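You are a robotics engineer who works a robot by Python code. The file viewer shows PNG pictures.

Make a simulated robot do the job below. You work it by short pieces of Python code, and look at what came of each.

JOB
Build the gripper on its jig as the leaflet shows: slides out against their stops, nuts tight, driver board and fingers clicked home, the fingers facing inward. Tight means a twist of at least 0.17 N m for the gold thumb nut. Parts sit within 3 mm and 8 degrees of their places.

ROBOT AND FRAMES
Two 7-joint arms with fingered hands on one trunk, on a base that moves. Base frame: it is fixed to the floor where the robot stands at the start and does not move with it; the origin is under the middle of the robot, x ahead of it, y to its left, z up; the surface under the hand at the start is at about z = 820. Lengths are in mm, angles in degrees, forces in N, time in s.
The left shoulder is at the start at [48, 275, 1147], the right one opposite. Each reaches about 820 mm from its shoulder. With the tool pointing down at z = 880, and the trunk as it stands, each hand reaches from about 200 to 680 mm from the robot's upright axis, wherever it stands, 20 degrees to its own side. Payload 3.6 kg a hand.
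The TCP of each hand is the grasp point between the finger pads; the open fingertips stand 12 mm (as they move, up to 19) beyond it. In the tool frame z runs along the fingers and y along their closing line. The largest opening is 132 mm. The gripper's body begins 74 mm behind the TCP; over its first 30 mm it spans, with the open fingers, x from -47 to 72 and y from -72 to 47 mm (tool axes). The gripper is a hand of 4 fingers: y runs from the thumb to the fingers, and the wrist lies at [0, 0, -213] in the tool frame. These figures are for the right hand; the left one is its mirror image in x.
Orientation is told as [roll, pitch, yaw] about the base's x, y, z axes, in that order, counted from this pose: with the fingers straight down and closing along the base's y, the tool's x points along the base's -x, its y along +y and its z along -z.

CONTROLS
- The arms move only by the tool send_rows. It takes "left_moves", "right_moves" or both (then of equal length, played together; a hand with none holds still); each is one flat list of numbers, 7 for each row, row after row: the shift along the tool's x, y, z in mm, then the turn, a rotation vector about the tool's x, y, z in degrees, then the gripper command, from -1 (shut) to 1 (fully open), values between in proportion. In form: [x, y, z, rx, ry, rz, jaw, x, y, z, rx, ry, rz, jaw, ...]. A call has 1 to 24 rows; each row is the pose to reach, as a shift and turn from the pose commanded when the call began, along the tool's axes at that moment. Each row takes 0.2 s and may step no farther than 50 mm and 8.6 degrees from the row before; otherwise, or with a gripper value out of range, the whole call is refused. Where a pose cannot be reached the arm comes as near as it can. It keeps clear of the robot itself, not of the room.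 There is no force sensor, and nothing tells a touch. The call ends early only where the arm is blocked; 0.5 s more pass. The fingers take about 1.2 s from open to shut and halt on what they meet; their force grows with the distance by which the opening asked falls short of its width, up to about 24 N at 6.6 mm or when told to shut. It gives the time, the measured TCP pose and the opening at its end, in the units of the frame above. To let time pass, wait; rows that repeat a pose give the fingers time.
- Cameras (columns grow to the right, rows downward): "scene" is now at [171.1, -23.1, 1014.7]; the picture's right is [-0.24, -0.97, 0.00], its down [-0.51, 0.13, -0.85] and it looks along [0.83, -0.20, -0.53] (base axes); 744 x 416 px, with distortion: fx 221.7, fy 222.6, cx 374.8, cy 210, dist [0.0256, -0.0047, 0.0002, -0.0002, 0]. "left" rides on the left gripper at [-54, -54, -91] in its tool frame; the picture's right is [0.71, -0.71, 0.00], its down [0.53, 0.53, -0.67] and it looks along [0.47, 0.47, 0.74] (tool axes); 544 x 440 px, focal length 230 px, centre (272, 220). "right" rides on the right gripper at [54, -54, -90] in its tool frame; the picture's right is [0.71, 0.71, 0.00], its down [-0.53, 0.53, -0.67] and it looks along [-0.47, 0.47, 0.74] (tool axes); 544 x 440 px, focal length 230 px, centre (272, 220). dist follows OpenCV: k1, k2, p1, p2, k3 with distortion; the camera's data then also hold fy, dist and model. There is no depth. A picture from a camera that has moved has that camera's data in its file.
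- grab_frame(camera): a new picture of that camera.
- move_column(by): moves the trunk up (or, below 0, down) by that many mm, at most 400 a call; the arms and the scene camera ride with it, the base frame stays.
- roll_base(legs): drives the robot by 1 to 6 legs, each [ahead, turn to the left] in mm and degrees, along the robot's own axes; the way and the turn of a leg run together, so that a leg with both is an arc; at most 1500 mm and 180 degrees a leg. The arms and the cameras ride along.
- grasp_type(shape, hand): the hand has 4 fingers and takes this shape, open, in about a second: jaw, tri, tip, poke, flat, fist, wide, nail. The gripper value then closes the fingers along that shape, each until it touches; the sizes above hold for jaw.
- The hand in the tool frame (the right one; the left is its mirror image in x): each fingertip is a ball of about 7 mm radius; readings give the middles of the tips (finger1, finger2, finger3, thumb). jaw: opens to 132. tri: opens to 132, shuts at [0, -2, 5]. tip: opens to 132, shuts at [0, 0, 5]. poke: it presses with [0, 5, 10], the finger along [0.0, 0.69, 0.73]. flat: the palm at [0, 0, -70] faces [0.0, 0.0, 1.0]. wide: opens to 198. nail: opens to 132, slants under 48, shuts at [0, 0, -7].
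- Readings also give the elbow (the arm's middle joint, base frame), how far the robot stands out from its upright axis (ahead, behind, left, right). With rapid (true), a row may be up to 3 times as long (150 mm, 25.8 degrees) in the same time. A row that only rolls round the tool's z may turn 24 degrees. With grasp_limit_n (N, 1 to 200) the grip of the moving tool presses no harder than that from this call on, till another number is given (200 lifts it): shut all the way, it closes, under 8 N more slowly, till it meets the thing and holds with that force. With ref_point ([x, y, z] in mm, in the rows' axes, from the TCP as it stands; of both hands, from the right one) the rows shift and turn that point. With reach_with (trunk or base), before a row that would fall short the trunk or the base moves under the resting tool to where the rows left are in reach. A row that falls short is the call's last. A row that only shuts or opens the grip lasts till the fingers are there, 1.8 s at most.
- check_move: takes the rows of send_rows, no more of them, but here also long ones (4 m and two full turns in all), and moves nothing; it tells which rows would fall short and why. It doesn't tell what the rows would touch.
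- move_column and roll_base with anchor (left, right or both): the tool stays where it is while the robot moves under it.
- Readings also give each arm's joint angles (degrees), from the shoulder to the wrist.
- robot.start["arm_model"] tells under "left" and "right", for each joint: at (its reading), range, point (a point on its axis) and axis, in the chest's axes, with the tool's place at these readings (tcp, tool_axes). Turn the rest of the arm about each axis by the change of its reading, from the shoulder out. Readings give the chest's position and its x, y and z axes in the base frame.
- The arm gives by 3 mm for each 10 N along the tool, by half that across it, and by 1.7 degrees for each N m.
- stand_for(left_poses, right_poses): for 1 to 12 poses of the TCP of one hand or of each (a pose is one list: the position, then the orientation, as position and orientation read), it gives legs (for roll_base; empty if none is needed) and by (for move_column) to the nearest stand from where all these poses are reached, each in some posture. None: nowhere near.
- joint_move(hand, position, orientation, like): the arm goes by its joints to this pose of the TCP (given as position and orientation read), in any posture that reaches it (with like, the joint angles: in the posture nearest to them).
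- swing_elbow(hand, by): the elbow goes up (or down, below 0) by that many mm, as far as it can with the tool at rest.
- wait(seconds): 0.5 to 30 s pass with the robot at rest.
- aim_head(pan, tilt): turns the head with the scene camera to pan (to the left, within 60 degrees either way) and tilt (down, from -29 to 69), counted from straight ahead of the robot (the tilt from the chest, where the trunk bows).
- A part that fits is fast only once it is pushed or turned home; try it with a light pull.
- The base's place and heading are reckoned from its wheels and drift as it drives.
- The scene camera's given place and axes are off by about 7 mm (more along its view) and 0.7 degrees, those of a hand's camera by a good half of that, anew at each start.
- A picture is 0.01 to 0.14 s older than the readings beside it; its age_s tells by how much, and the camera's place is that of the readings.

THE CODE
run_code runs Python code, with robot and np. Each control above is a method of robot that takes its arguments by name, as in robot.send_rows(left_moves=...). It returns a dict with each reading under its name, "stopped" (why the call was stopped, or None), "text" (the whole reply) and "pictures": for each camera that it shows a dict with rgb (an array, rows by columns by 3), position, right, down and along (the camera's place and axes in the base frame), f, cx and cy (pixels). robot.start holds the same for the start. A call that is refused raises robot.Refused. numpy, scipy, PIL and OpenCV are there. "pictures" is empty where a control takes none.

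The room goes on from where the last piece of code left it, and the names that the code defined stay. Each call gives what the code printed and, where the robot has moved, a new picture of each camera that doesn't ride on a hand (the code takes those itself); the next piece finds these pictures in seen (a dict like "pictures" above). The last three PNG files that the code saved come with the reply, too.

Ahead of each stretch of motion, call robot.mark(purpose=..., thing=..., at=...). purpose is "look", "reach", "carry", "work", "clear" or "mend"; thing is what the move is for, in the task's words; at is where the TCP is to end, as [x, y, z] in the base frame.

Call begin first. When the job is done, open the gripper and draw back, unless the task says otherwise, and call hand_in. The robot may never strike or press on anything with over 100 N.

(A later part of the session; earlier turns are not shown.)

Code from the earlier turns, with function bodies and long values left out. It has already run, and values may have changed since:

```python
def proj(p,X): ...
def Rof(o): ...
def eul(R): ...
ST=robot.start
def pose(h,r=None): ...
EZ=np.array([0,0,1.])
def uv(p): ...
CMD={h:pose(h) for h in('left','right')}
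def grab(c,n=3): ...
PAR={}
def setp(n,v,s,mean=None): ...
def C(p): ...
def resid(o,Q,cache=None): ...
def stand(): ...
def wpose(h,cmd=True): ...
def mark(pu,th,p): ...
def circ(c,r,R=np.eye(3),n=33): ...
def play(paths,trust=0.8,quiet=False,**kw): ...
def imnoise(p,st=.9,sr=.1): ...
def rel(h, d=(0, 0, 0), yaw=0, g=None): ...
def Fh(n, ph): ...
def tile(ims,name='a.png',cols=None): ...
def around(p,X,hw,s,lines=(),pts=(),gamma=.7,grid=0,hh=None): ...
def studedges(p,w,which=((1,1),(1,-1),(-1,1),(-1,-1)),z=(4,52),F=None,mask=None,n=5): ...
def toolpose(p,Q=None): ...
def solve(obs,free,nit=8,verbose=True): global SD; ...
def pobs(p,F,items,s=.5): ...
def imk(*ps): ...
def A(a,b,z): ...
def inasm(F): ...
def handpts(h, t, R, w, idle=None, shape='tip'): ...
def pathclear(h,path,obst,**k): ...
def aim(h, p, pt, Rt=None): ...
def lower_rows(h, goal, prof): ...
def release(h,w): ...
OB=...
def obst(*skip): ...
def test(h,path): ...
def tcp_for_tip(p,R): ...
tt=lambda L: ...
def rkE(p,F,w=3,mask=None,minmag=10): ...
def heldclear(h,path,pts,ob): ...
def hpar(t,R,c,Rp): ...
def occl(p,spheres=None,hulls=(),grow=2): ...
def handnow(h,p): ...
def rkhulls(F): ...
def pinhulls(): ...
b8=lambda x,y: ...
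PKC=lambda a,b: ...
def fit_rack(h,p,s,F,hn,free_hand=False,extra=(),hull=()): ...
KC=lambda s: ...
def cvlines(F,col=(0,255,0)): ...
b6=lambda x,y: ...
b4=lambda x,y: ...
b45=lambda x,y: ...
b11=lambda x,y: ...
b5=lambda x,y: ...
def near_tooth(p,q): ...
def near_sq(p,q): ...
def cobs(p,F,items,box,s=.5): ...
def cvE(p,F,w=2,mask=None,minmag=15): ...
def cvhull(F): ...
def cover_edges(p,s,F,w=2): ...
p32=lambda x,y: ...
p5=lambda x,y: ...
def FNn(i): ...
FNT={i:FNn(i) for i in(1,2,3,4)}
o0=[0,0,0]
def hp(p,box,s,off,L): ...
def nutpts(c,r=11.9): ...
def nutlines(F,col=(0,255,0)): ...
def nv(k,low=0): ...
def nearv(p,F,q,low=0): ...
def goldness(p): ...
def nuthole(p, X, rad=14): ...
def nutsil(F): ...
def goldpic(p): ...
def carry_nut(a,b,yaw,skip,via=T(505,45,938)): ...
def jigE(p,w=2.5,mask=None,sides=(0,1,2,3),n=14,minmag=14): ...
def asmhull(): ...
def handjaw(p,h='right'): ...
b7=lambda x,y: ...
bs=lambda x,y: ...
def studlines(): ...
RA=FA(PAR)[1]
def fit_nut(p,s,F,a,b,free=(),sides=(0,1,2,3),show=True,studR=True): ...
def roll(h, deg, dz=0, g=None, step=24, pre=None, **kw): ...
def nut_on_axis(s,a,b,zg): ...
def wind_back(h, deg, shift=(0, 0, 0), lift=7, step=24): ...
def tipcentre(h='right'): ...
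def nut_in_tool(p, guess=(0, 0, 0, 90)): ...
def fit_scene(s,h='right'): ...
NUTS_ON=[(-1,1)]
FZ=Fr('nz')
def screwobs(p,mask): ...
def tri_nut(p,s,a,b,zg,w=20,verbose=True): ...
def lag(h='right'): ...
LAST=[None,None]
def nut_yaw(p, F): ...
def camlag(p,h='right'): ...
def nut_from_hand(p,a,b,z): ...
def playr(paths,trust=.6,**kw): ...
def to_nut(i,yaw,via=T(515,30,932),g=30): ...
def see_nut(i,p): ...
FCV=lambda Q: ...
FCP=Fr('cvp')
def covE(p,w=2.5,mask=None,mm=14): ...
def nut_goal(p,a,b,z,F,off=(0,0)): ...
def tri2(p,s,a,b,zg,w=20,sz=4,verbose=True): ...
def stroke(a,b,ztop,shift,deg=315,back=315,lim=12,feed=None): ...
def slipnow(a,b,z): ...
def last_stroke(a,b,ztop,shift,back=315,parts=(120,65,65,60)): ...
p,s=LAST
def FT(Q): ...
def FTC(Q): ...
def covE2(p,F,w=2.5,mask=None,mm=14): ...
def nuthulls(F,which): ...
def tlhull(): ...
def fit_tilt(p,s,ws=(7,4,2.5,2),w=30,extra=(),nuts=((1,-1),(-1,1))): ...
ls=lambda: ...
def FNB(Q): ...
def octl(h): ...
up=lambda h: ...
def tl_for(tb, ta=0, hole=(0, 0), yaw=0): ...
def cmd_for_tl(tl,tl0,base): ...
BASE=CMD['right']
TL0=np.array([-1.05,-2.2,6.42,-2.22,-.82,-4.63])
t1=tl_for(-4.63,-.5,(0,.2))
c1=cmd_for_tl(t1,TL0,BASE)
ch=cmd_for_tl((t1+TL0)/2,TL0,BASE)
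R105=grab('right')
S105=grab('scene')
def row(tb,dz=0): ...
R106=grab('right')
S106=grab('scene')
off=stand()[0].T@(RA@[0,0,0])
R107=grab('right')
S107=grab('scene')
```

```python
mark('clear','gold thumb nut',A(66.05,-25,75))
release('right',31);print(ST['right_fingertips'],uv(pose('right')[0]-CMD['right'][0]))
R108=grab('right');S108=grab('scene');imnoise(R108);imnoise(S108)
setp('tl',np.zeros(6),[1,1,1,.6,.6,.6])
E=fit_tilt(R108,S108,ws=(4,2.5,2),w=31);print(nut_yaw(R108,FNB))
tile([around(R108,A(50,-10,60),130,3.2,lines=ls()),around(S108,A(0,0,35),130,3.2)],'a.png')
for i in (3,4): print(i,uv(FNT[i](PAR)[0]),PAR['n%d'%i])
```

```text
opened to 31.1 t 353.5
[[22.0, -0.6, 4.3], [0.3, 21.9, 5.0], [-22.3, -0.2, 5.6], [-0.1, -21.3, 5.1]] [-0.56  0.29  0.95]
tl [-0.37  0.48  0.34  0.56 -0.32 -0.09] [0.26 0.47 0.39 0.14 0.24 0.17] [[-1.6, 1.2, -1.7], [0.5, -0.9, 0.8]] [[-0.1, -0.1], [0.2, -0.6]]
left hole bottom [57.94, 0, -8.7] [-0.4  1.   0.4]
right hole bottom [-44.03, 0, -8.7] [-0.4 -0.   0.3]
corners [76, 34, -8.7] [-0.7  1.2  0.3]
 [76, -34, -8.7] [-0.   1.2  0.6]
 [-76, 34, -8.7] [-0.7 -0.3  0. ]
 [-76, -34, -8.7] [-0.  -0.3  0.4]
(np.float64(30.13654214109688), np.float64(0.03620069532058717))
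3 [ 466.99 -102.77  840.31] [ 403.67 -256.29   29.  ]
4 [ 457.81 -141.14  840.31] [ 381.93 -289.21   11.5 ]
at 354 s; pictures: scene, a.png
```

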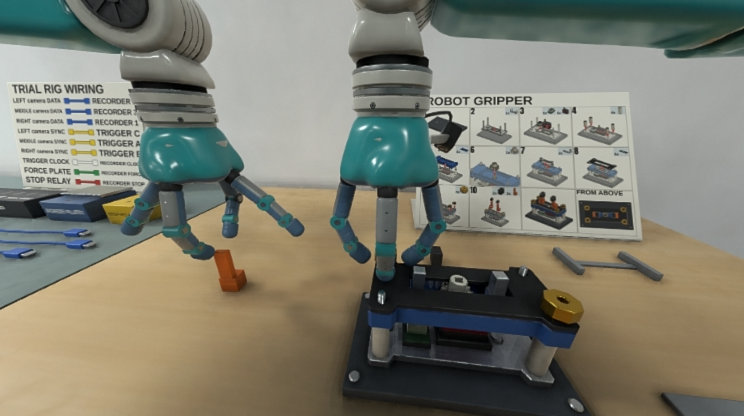

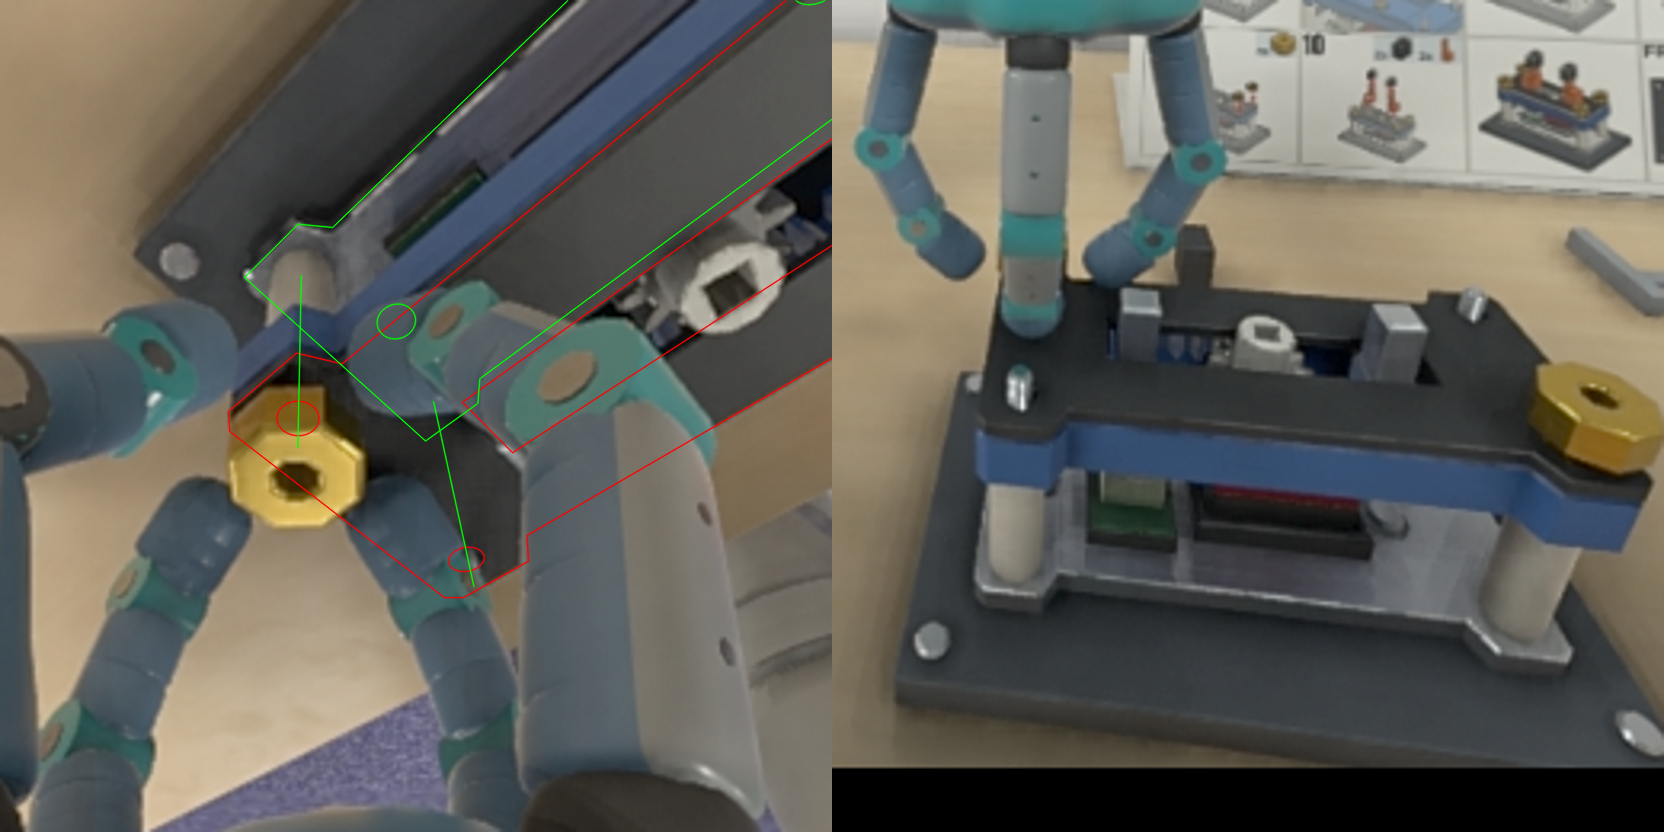

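```python
NUTS_ON.append((1,-1));OB['nB']=nutpts(A(66.05,-25,74.5))
to_nut(3,297,g=31)
R109=grab('right');S109=grab('scene');imnoise(S109);print(ST['right_fingertips'])
see_nut(3,R109)
tile([around(R109,FNT[3](PAR)[0],100,4,lines=nutlines(FNT[3],(255,255,0))),around(S109,A(0,0,35),130,3.07,lines=cvlines(FCP,(255,0,0)))],'a.png')
```

```text
15 226 every row is in reach [ 6.3  8.9 11.4 12.1  9.4  8.7  7.5 29.4 53.9 67.  66.6 52.5 36.7 19.  10.1]
right t 356.9 uvz [ 466.6 -103.6  863.8] eul [  0.2   0.2 -62.7] err cam [-0.3 -0.8  1.5] read [ 0.5 -0.2  1.8] w 31.2 q [  55   86  -66  142 -101   77 -161]
[[22.0, -0.6, 4.3], [0.3, 21.9, 5.0], [-22.3, -0.2, 5.6], [-0.1, -21.3, 5.1]]
nut in tool [ 1.2 -0.6 24.5] 1 [ 1.6 -0.2  1. ] flats [29.3  0.3]
at 357 s; pictures: scene, a.png
```

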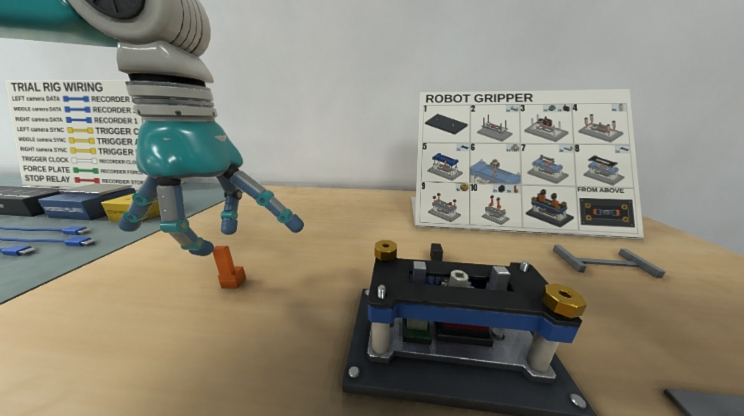

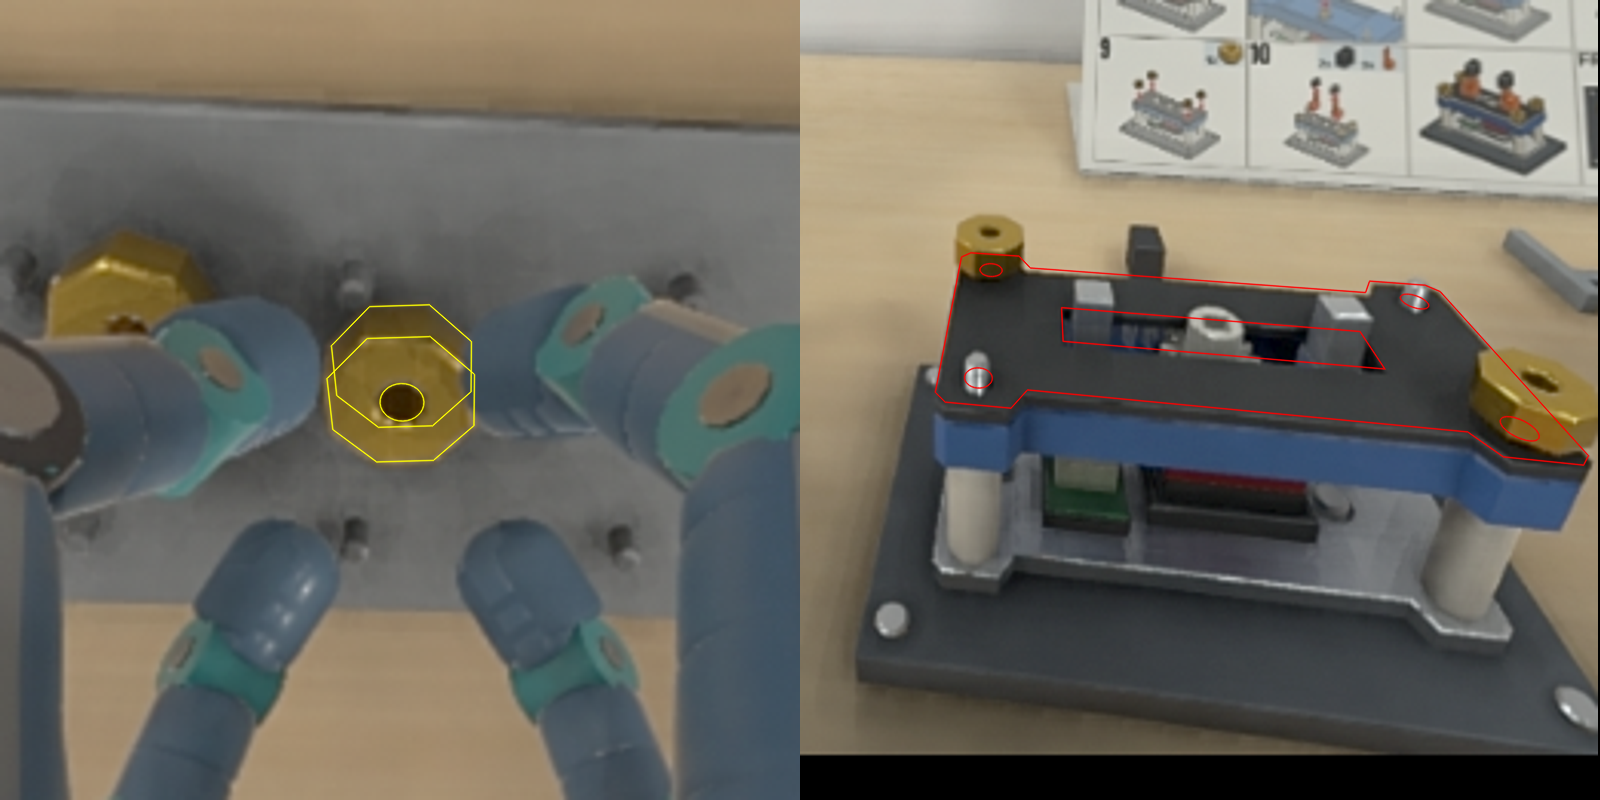

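```python
goal=aim('right',R109,FNT[3](PAR)[0]+.2*EZ,Rof([0,0,297]))
pr=lower_rows('right',goal,[(.9,13),(1,4),(1,0)])
print(test('right',pr),pathclear('right',pr,obst('n3'),shape='jaw'))
play({'right':pr},trust=0)
R110=grab('right');see_nut(3,R110);print(ST['right_fingertips'])
tile([around(R110,FNT[3](PAR)[0],100,4,lines=nutlines(FNT[3],(255,255,0)))],'a.png')
```

```text
every row is in reach [2.6 1.1 0.6]
right t 357.8 uvz [ 465.1 -101.6  837.9] eul [ -0.2  -0.3 -63.4] err(uvz) cam [-0.6  0.7 -0.1] read [-0.   0.1  1. ] [-0.1 -0.  -0.1] w 31.3 q [  52   83  -68  141 -106   76 -160]
nut in tool [ 0.7  0.1 -0.5] 1 [ 1.5 -2.3  1.9] flats [30.1  0.2]
[[22.0, -0.6, 4.3], [0.3, 21.9, 5.0], [-22.3, -0.2, 5.6], [-0.1, -21.3, 5.1]]
at 358 s; pictures: scene, a.png
```

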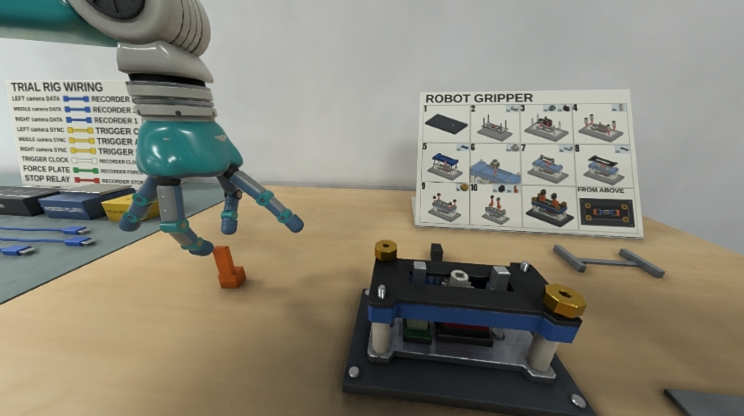

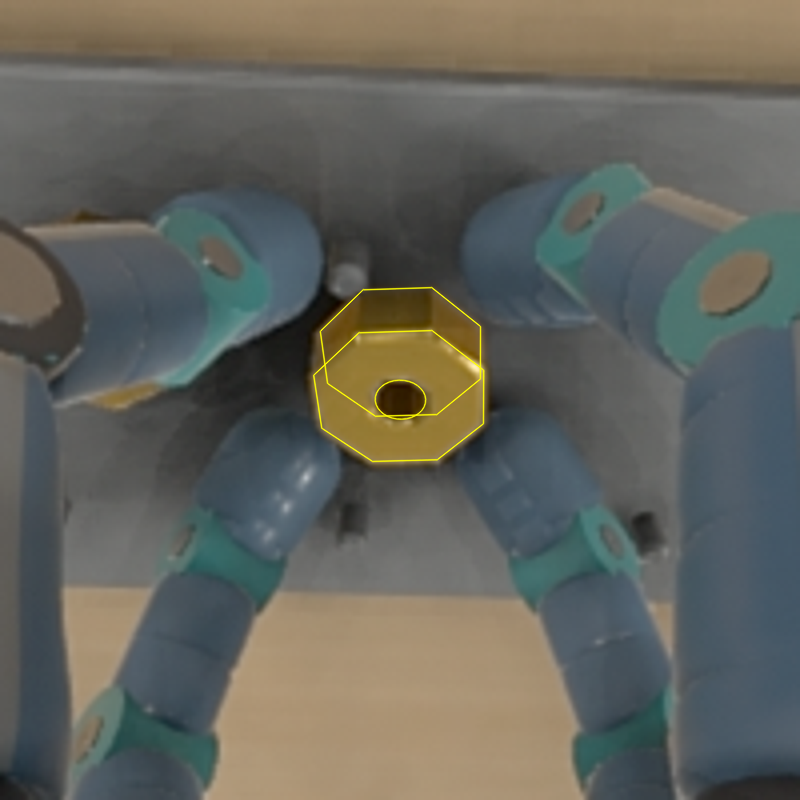

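```python
play({'right':[rel('right',g=-1)]},trust=0,grasp_limit_n=12);print(ST['right_fingertips'],tipcentre())
R111=grab('right');imnoise(R111);S111=grab('scene');imnoise(S111)
tc=tipcentre();setp('nh',[tc[0],tc[1],-1.5,0,0,0],[.5,.5,1.5,30,1,1])
F=Fh('nh',R111);solve(pobs(R111,F,[(o0,nuthole(R111,F(PAR)[0],14)[0])],.3),['nh'])
def refit_asm(ss,ps=(),nuts=None,w=31):
    nuts=nuts or NUTS_ON;setp('tl',np.r_[PAR['tl'][:2],0,PAR['tl'][3],0,0],[.6,.6,.02,.5,.01,.01])
    for ww in(3,2):
        E=[]
        for s in ss:
            E+=jigE(s,3,occl(s,None if False else np.array([[0,0,0,1.]]),tlhull(),2),(1,2,3),n=24)+covE2(s,FTC,ww,occl(s,np.array([[0,0,0,1.]]),nuthulls(FT,nuts),2))+studedges(s,2,which=[k for k in((1,1),(-1,-1)) if k not in nuts],z=(60,64),n=3,F=FT)
            for ab in nuts: x=[66.05*ab[0],25*ab[1],74.6];c,R=FT(PAR);E+=pobs(s,FT,[(x,nuthole(s,c+R@x,9)[0])],.4)
        for p in ps:
            HS=handpts('right',*toolpose(p),w,shape='jaw');E+=jigE(p,3,occl(p,HS[:-5],tlhull(),3),n=24)+covE2(p,FTC,ww,occl(p,HS[:-5],nuthulls(FT,nuts),3))
        solve(E,['tl']+imk(*ss,*ps),verbose=False)
    c,R=FTC(PAR);setp('cvp',np.r_[c,np.degrees(np.arctan2(R[1,0],R[0,0]))],[.3,.3,.3,.2]);print('tl',PAR['tl'].round(2),SD['tl'].round(2))
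def studoff(a,b): c,R=FT(PAR);return (RA.T@(c+R@[66.05*a,25*b,70]-A(66.05*a,25*b,70)))[:2]
refit_asm([S109,S111],[R108]);print(studoff(-1,-1),studoff(1,1))
assert 14<ST['right_grip_width']<23
del OB['n3']
carry_nut(-1,-1,314,())
R112=grab('right');S112=grab('scene');imnoise(R112);imnoise(S112)
d=tri2(R112,S112,-1,-1,90)
tile([around(R112,A(-66,-25,70),70,5.5,lines=studlines()+cvlines(FCP,(255,0,0))+nutlines(FZ,(255,255,0))),around(S112,A(-66,-25,70),45,8.5,lines=studlines()+cvlines(FCP,(255,0,0))+nutlines(FZ,(255,255,0)))],'a.png')
```

```text
right t 359.2 uvz [ 466.2 -102.8  838.5] eul [ -0.1  -0.2 -63.2] err(uvz) cam [ 0.5 -0.5  0.5] read [ 1.9 -1.1  1.7] [-0.  -0.1  0.1] w 22.3 q [  52   83  -68  141 -106   76 -160]
[[16.0, 0.9, 5.2], [0.2, 14.6, 4.1], [-13.7, -0.2, 3.5], [0.4, -15.4, 3.9]] [ 1.15 -0.4   0.  ]
nh [ 0.73 -0.78 -1.9   0.    0.    0.  ] +- [ 0.36  0.33  0.6  30.    1.    1.  ]
tl [-0.4   0.69  0.    0.43 -0.    0.  ] [0.17 0.17 0.02 0.13 0.01 0.01]
[-0.21  0.19] [-0.59  1.19]
11 every row is in reach [ 9.8 39.  57.4 66.1 74.7 68.1 50.1 30.  18.9 16.5 10.4] [ 9.4 37.9 54.9 63.4 71.7 82.8 59.3 34.6 21.  14.   6.1]
right t 361.9 uvz [576.6 118.8 927.3] eul [  0.2   0.1 -45.8] err(uvz) cam [-1.1  0.7 -0. ] read [0.8 0.2 1.2] [ 0.2 -0.1  0.2] w 22.5 q [  80   38  -67  112  -93   94 -160]
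nut [ 0.24 -0.18 91.45] sd [1.37 0.36 1.69] in tool [ 1.  -1.2 -2.7] holes 1 [17, 43] [[1.4, -0.8, 0.6], [0.3, -0.7, 0.3]] [[], [-0.0, -0.0]]
at 362 s; pictures: scene, a.png
```

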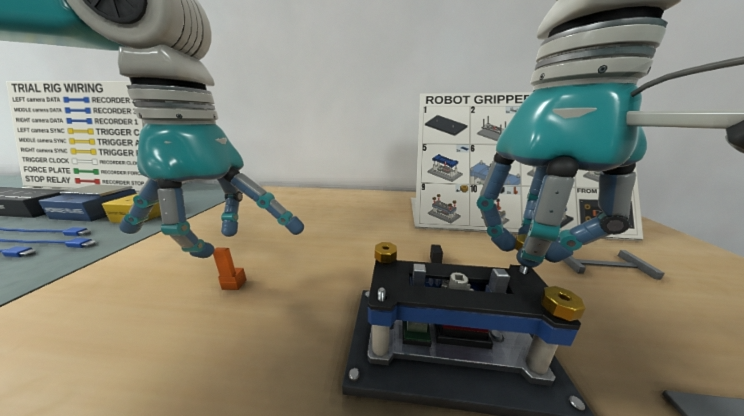

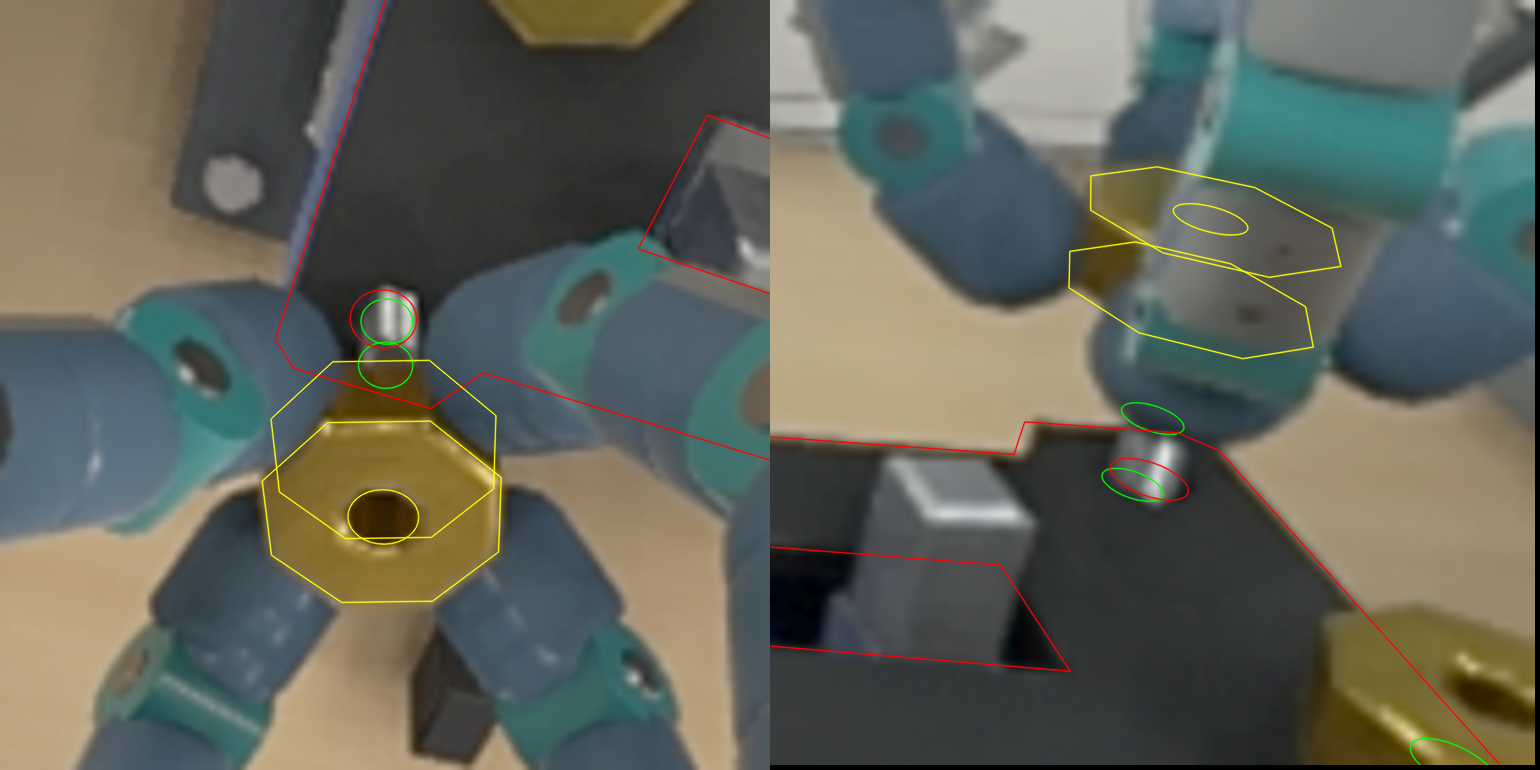

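```python
def fit3(p,s,a,b,F,studs=True,w=20):
    HS=handpts('right',*toolpose(p),w,shape='jaw');nh_=nuthulls(FT,NUTS_ON);held=[np.vstack([l for l,_ in nutlines(F)])]
    for it,ww in enumerate((3.5,2.5,2)):
        E=jigE(p,ww,occl(p,HS[:-5],tlhull(),3),n=24)+covE2(p,FTC,ww,occl(p,HS[:-5],nh_+held,3))+jigE(s,2.5,occl(s,HS,tlhull(),2),(1,2,3),n=24)+covE2(s,FTC,2.5,occl(s,HS,nh_+held,2))
        if studs and it>0: E+=studedges(p,2,which=[(a,b)],z=(59.5,63),n=4,F=FT,mask=occl(p,HS[:-5],held,0)&False)
        for ab in NUTS_ON:
            x=[66.05*ab[0],25*ab[1],74.6];c,R=FT(PAR)
            for im in(p,s):
                q=proj(C(im),c+R@x)[0];H_,W_=im['rgb'].shape[:2]
                if 15<q[0]<W_-15 and 15<q[1]<H_-15 and not occl(im,HS if im is s else HS[:-5],[],4)[int(q[1]),int(q[0])] and (im is s or q[1]<300):
                    try: E+=pobs(im,FT,[(x,nuthole(im,c+R@x,12)[0])],.5)
                    except Exception: pass
        H=[]
        for im in(p,s):
            try:
                q=nuthole(im,F(PAR)[0],9 if im is s else 14)[0]
                if np.linalg.norm(q-proj(C(im),F(PAR)[0])[0])<(3 if im is s else 10): H+=pobs(im,F,[(o0,q)],.3)
            except Exception: pass
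        solve(E+H,['nh']+imk(p,s),verbose=False)
    c,R=FT(PAR);d=R.T@(F(PAR)[0]-c)-[66.05*a,25*b,0]
    print('nut-stud',d.round(2),'nh',PAR['nh'][:3].round(2),'holes',len(H),[PAR[k][:3].round(1).tolist() for k in imk(p,s)],[(len(e.U),round(float(np.mean(resid(e,PAR))),1)) for e in E if e.p is p and len(e.U)])
    sl=[(circ(c+R@[66.05*a,25*b,z],2.95,R),(0,255,0)) for z in(59,66.2)];ax=[(np.array([F(PAR)[0],F(PAR)[0]-(d[2]-59)*EZ]),(255,0,255))]
    tile([around(p,A(66*a,25*b,70),60,6.4,lines=sl+ax+cvlines(FTC,(255,0,0))+nutlines(F,(255,255,0))[:1]),around(s,A(66*a,25*b,70),45,8.5,lines=sl+ax+cvlines(FTC,(255,0,0))+nutlines(F,(255,255,0))[:1])],'a.png')
    return d
d=fit3(R112,S112,-1,-1,Fh('nh',R112))
```

```text
nut-stud [ 0.31 -0.84 90.96] nh [ 0.69 -0.78 -2.08] holes 1 [[1.3, -1.2, 0.7], [0.6, -0.8, 0.6]] [(1, 1.1), (1, -0.3), (3, -0.2), (13, -0.1), (1, -0.1), (7, 0.1), (6, 0.0), (3, 0.3), (8, 0.2), (1, -0.6), (1, 0.1)]
at 362 s; pictures: a.png
```

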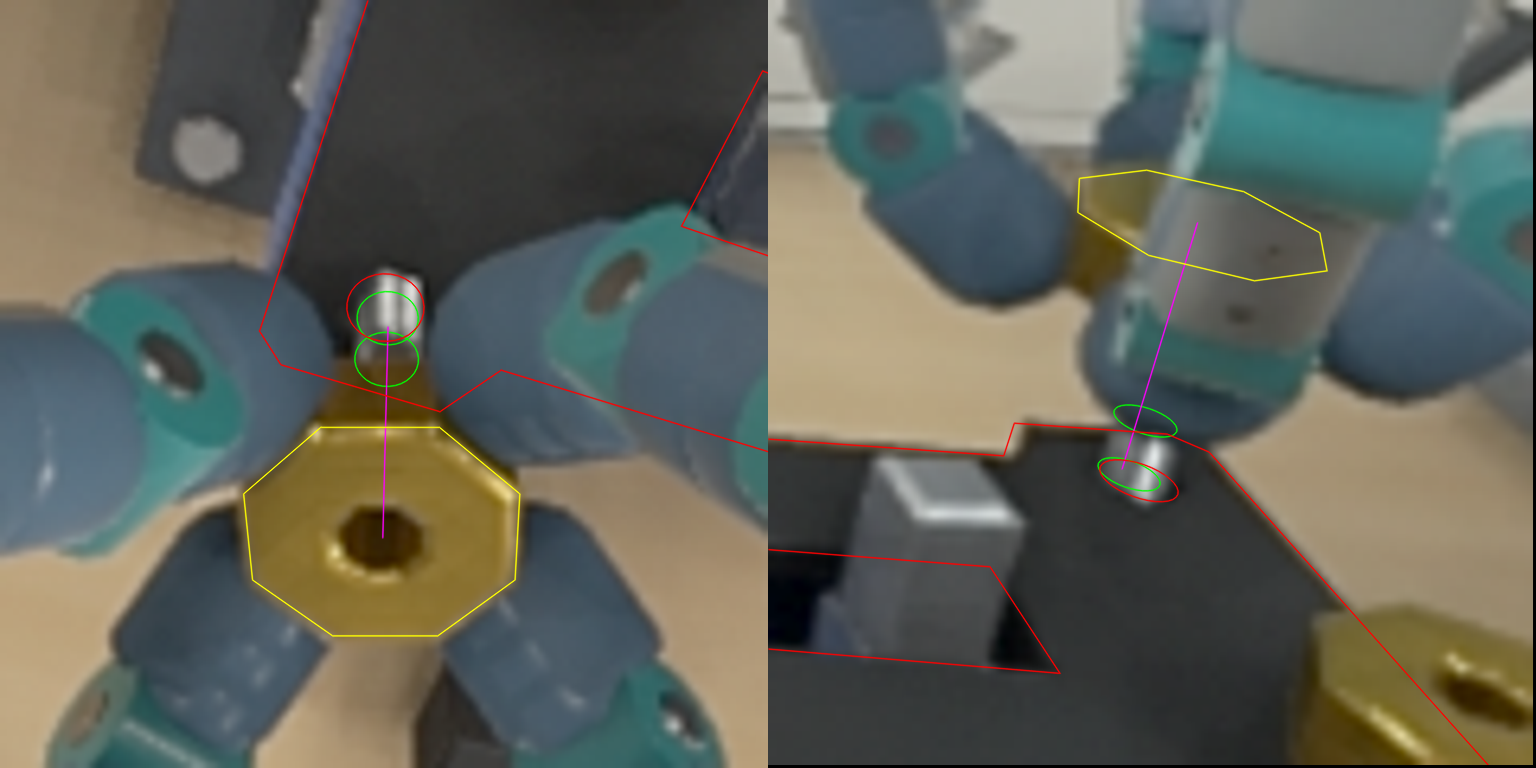

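```python
F=Fh('nh',R112);t,R=toolpose(R112)
goal=aim('right',R112,t+RA@np.array([-.3,1.35,79.0-d[2]]))
pr=lower_rows('right',goal,[(1,7),(1,3.5),(1,1.5),(1,0)])
play({'right':pr},trust=0);print(ST['right_fingertips'])
R113=grab('right');S113=grab('scene');imnoise(R113);imnoise(S113)
setp('nh',PAR['nh'],[.3,.3,.5,30,1,1])
d=fit3(R113,S113,-1,-1,Fh('nh',R113),studs=False)
```

```text
right t 363.2 uvz [576.3 119.2 914.7] eul [  0.2   0.1 -45.9] err(uvz) cam [ 0.1  1.3 -0.7] read [ 1.1  0.2 -0.5] [ 0.2 -0.   0. ] w 22.1 q [  79   38  -68  113  -95   93 -159]
[[15.3, 0.2, 4.3], [0.2, 14.6, 4.1], [-15.1, -0.5, 3.6], [0.4, -15.4, 3.9]]
nut-stud [ 0.35  0.64 78.2 ] nh [ 0.62 -0.81 -2.16] holes 1 [[0.0, -1.2, 0.4], [0.6, -0.7, 0.4]] [(1, 1.2), (3, -0.6), (4, -0.2), (14, -0.2), (1, -0.1), (7, 0.1), (5, -0.3), (3, 0.6), (1, -0.8), (1, 0.0)]
at 363 s; pictures: scene, a.png
```

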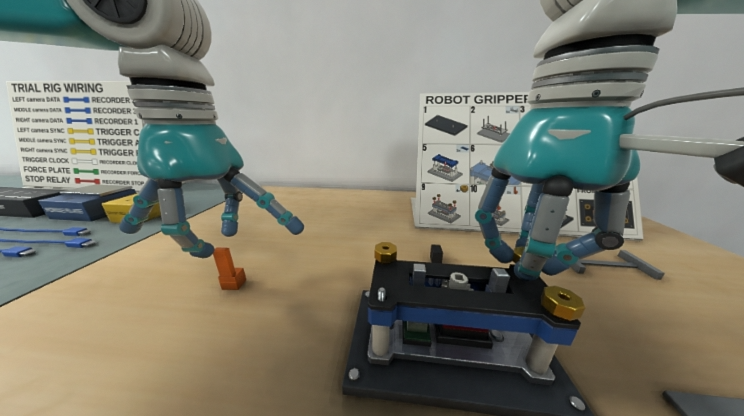

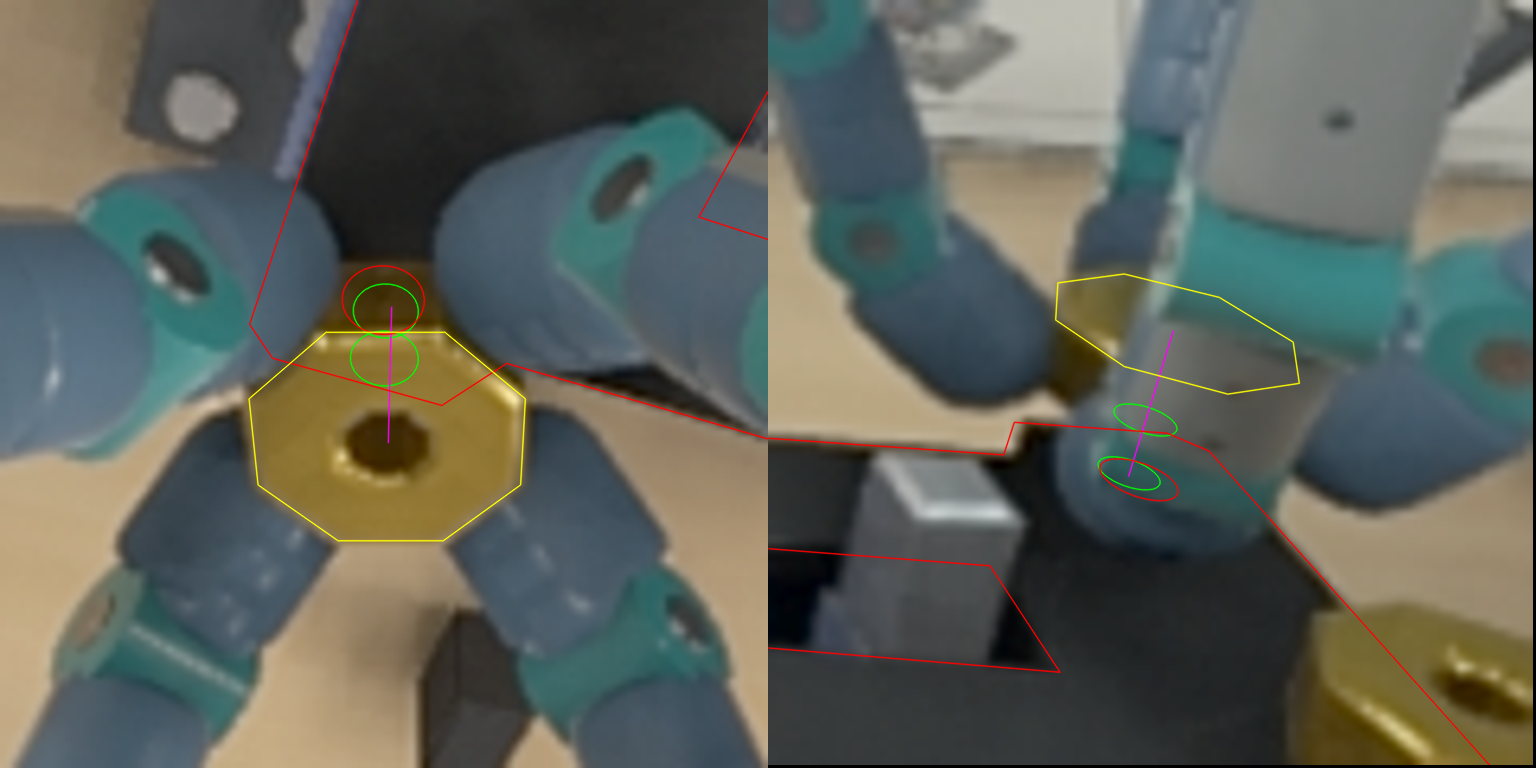

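```python
mark('work','gold thumb nut',A(-66.05,-25,76))
tc0=wpose('right')[1]@tipcentre()
roll('right',317,dz=1.5)
R114=grab('right');S114=grab('scene');imnoise(R114);imnoise(S114)
tri2(R114,S114,-1,-1,77.8,sz=2);print(lag(),tipcentre(),nut_yaw(R114,FZ),eul(wpose('right')[1]),inasm(lambda Q:toolpose(R114))[0],inasm(lambda Q:toolpose(R113))[0])
tile([around(R114,A(-66,-25,70),70,5.5,lines=cvlines(FCP,(255,0,0))+nutlines(FZ,(255,255,0))),around(S114,A(-66,-25,70),45,8.5,lines=cvlines(FCP,(255,0,0))+nutlines(FZ,(255,255,0)))],'a.png')
```

```text
t 366.5 err [-0.4  0.6  0.6] [-0.08 -0.06  0.02] w 21.7 q7 157.0 tips [[15.3, 0.2, 4.3], [0.2, 14.6, 4.1], [-15.1, -0.5, 3.6], [0.4, -15.4, 3.9]]
nut [ 0.03  0.05 77.81] sd [0.92 0.74 1.39] in tool [ 0.3 -0.5 -2.2] holes 1 [22, 47] [[1.3, -0.8, -0.2], [0.7, -0.6, 0.0]] [[], [-0.0, -0.0]]
0.02043398636100727 [ 0.1 -0.4  0. ] (np.float64(43.266172304330965), np.float64(0.25353112803602995)) [ 0.07 -0.03 -2.95] [-65.49 -25.11  75.65] [-65.44 -25.08  76.04]
at 366 s; pictures: scene, a.png
```

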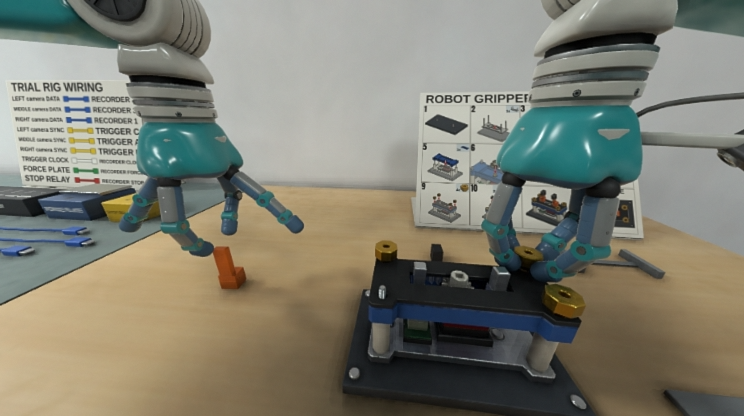

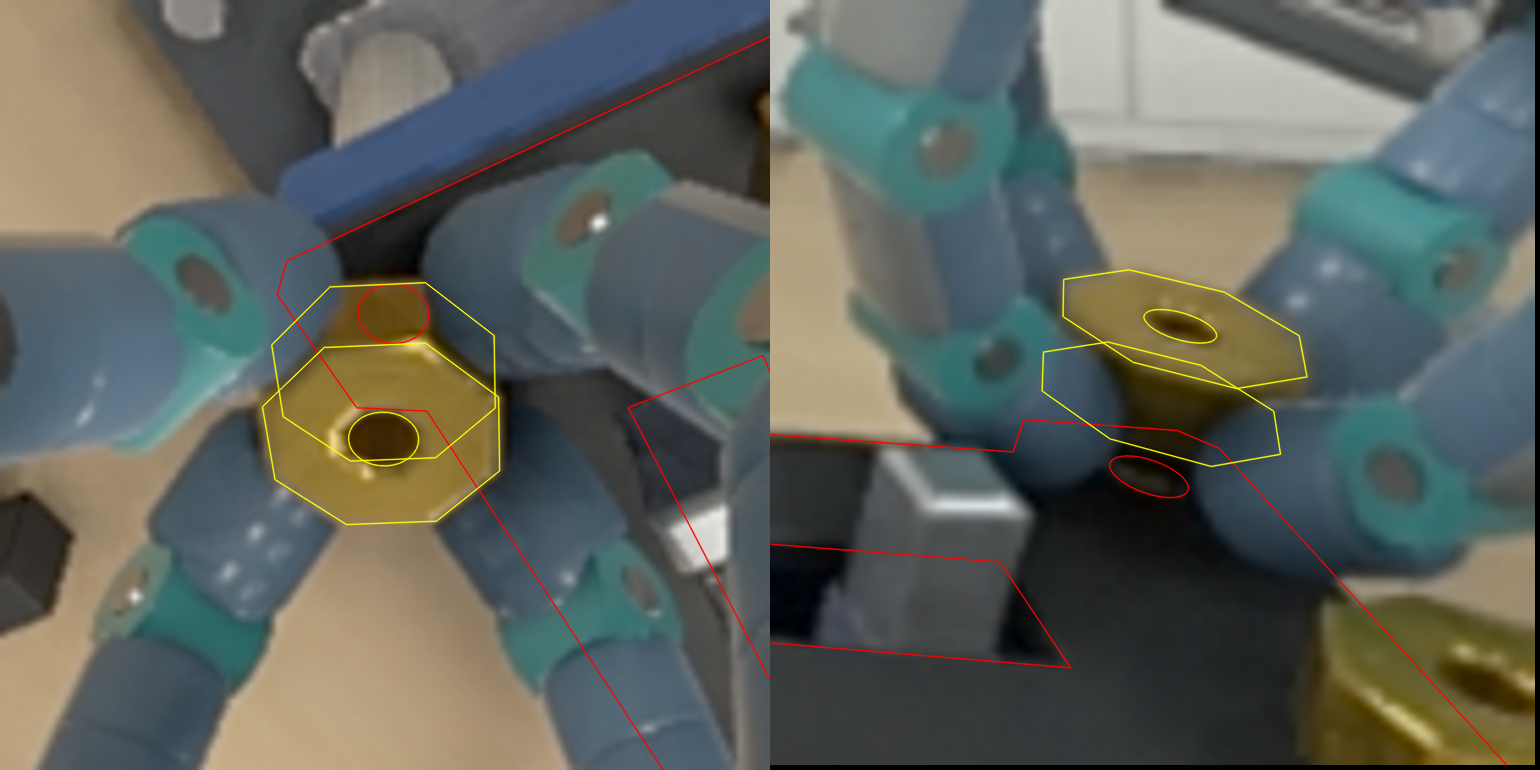

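```python
def free_ok():
    ft=np.array(ST['right_fingertips']);r=np.hypot(ft[:,0],ft[:,1]);e=np.linalg.norm(pose('right')[0]-CMD['right'][0])
    assert r.min()>19 and r.max()<25 and e<3.5,(ft,e)
sh=.6*tc0;zt=78.0
for k in range(3):
    release('right',29);free_ok()
    r=stroke(-1,-1,zt,sh);sh=.6*r[0];zt-=.875;print(r,np.round(nut_yaw(LAST[0],FZ),1),eul(wpose('right')[1])[2])
    if r[2]>.45: break
p,s=LAST
tile([around(p,A(-66,-25,70),70,5.5,lines=cvlines(FCP,(255,0,0))+nutlines(FZ,(255,255,0))),around(s,A(-66,-25,70),45,8.5,lines=cvlines(FCP,(255,0,0))+nutlines(FZ,(255,255,0)))],'a.png')
```

```text
opened to 26.7 t 367.4
Traceback (most recent call last):
  File "code236", line 6, in <module>
    release('right',29);free_ok()
                        ~~~~~~~^^
  File "code236", line 3, in free_ok
    assert r.min()>19 and r.max()<25 and e<3.5,(ft,e)
           ^^^^^^^^^^^^^^^^^^^^^^^^^^^^^^^^^^^
AssertionError: (array([[ 18.2,  -0.3,   4.8],
       [ -0.6,  18.3,   4.3],
       [-18.5,  -0.3,   4.7],
       [ -0.6, -19.6,   4.2]]), np.float64(1.5809784946153689))
at 367 s; pictures: scene
```

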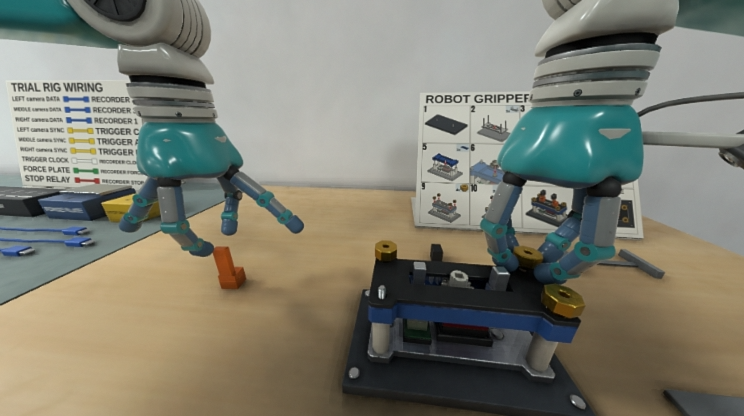

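```python
r_=robot.grab_frame(camera='right');print({k:v for k,v in r_.items() if k in('t','right_grip_width','right_fingertips')},list(r_.keys()))
p=grab('right');tile([around(R114,A(-66,-25,77),70,5.5),around(p,A(-66,-25,77),70,5.5)],'a.png')
```

```text
{} ['stopped', 'text', 'taken', 'pictures']
at 367 s; pictures: a.png
```

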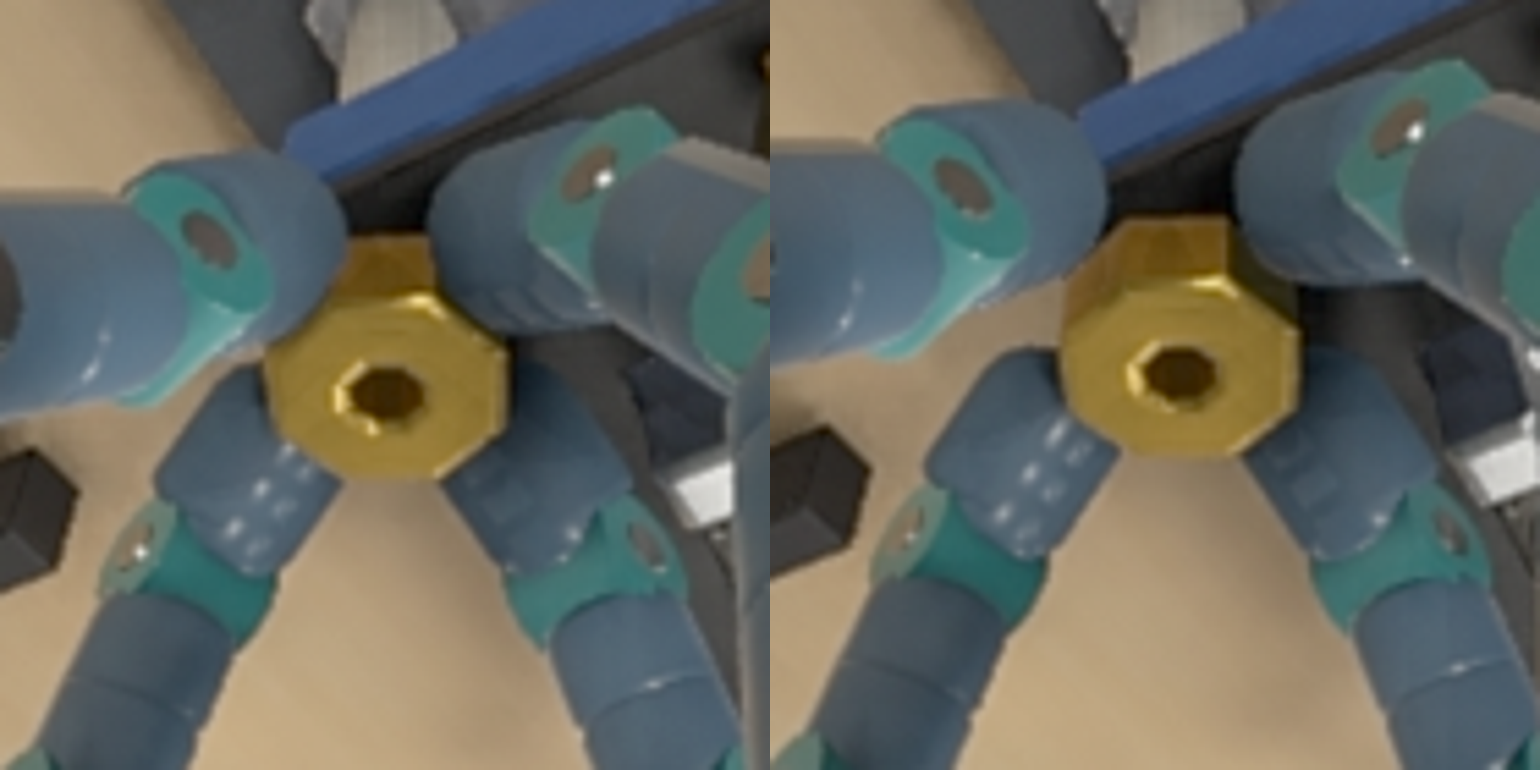

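```python
for k in range(3):
    release('right',32 if k==0 else 31);free_ok()
    r=stroke(-1,-1,zt,sh);sh=.6*r[0];zt-=.875;print(r,np.round(nut_yaw(LAST[0],FZ),1),eul(wpose('right')[1])[2])
    if r[2]>.45: break
p,s=LAST
tile([around(p,A(-66,-25,70),70,5.5,lines=cvlines(FCP,(255,0,0))+nutlines(FZ,(255,255,0))),around(s,A(-66,-25,70),45,8.5,lines=cvlines(FCP,(255,0,0))+nutlines(FZ,(255,255,0)))],'a.png')
```

```text
opened to 32.9 t 368.3
back t 371.8 err [-0.1 -0.1  0.4] [ 0.08  0.17 -0.08] q7 -157.1
  grip 15.9 [0.4 0.8 0. ]
t 376.2 err [ 0.7 -0.6 -0.2] [-0.17  0.04 -0.08] w 16.5 q7 157.2 tips [[15.2, -0.4, 5.2], [0.0, 14.9, 4.3], [-14.4, -0.4, 5.4], [-0.1, -15.2, 5.6]]
nut [ 0.03  0.74 76.63] sd [0.94 0.74 1.43] in tool [0.4 0.2 0.5] holes 1 [19, 45] [[0.8, 0.2, 0.1], [0.5, -0.5, 0.1]] [[], [-0.0, 0.0]]
(array([0.33, 0.83, 0.  ]), np.float64(76.6329061161091), np.float64(0.09964419842695577)) [43.5  0.4] -2.951040404137911
opened to 30.3 t 377.3
back t 380.7 err [0.6 0.7 1.2] [0.   0.1  0.02] q7 -157.2
  grip 17.0 [-0.2 -0.   0. ]
t 385.1 err [ 0.9 -0.6  0.5] [ 0.04  0.23 -0.08] w 17.4 q7 157.3 tips [[15.1, -0.5, 4.8], [0.4, 14.9, 4.4], [-15.5, -0.6, 5.4], [0.1, -15.0, 5.1]]
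nut [ 0.07  0.13 76.24] sd [0.91 0.74 1.4 ] in tool [ 0.1 -0.1 -0.1] holes 1 [22, 49] [[-0.8, -1.0, -0.2], [0.6, -0.6, -0.2]] [[], [-0.0, 0.0]]
(array([ 0.1 , -0.18, -0.  ]), np.float64(76.24193001831406), np.float64(-8.508296501953672e-05)) [44.1  0.3] -2.951040404137911
opened to 29.7 t 386.2
back t 389.6 err [0.4 0.1 1.7] [-0.13  0.25  0.22] q7 -157.3
  grip 16.8 [-0.1  1.1  0. ]
t 394.1 err [0.9 0.1 0.1] [ 0.04  0.23 -0.18] w 16.8 q7 157.0 tips [[14.8, -0.7, 4.7], [0.0, 16.3, 5.4], [-15.1, 0.5, 4.4], [-0.9, -14.2, 5.0]]
nut [ 0.21  0.36 75.19] sd [0.3  0.26 0.34] in tool [0.2 0.3 0.1] holes 2 [22, 50] [[0.9, 0.2, 0.0], [0.5, -1.0, 0.0]] [[0.0, -0.0], [-0.0, -0.1]]
(array([0.88, 0.59, 0.  ]), np.float64(75.18539558599002), np.float64(-0.20006969590109322)) [43.5  0.3] -2.951040404137911
at 394 s; pictures: scene, a.png
```

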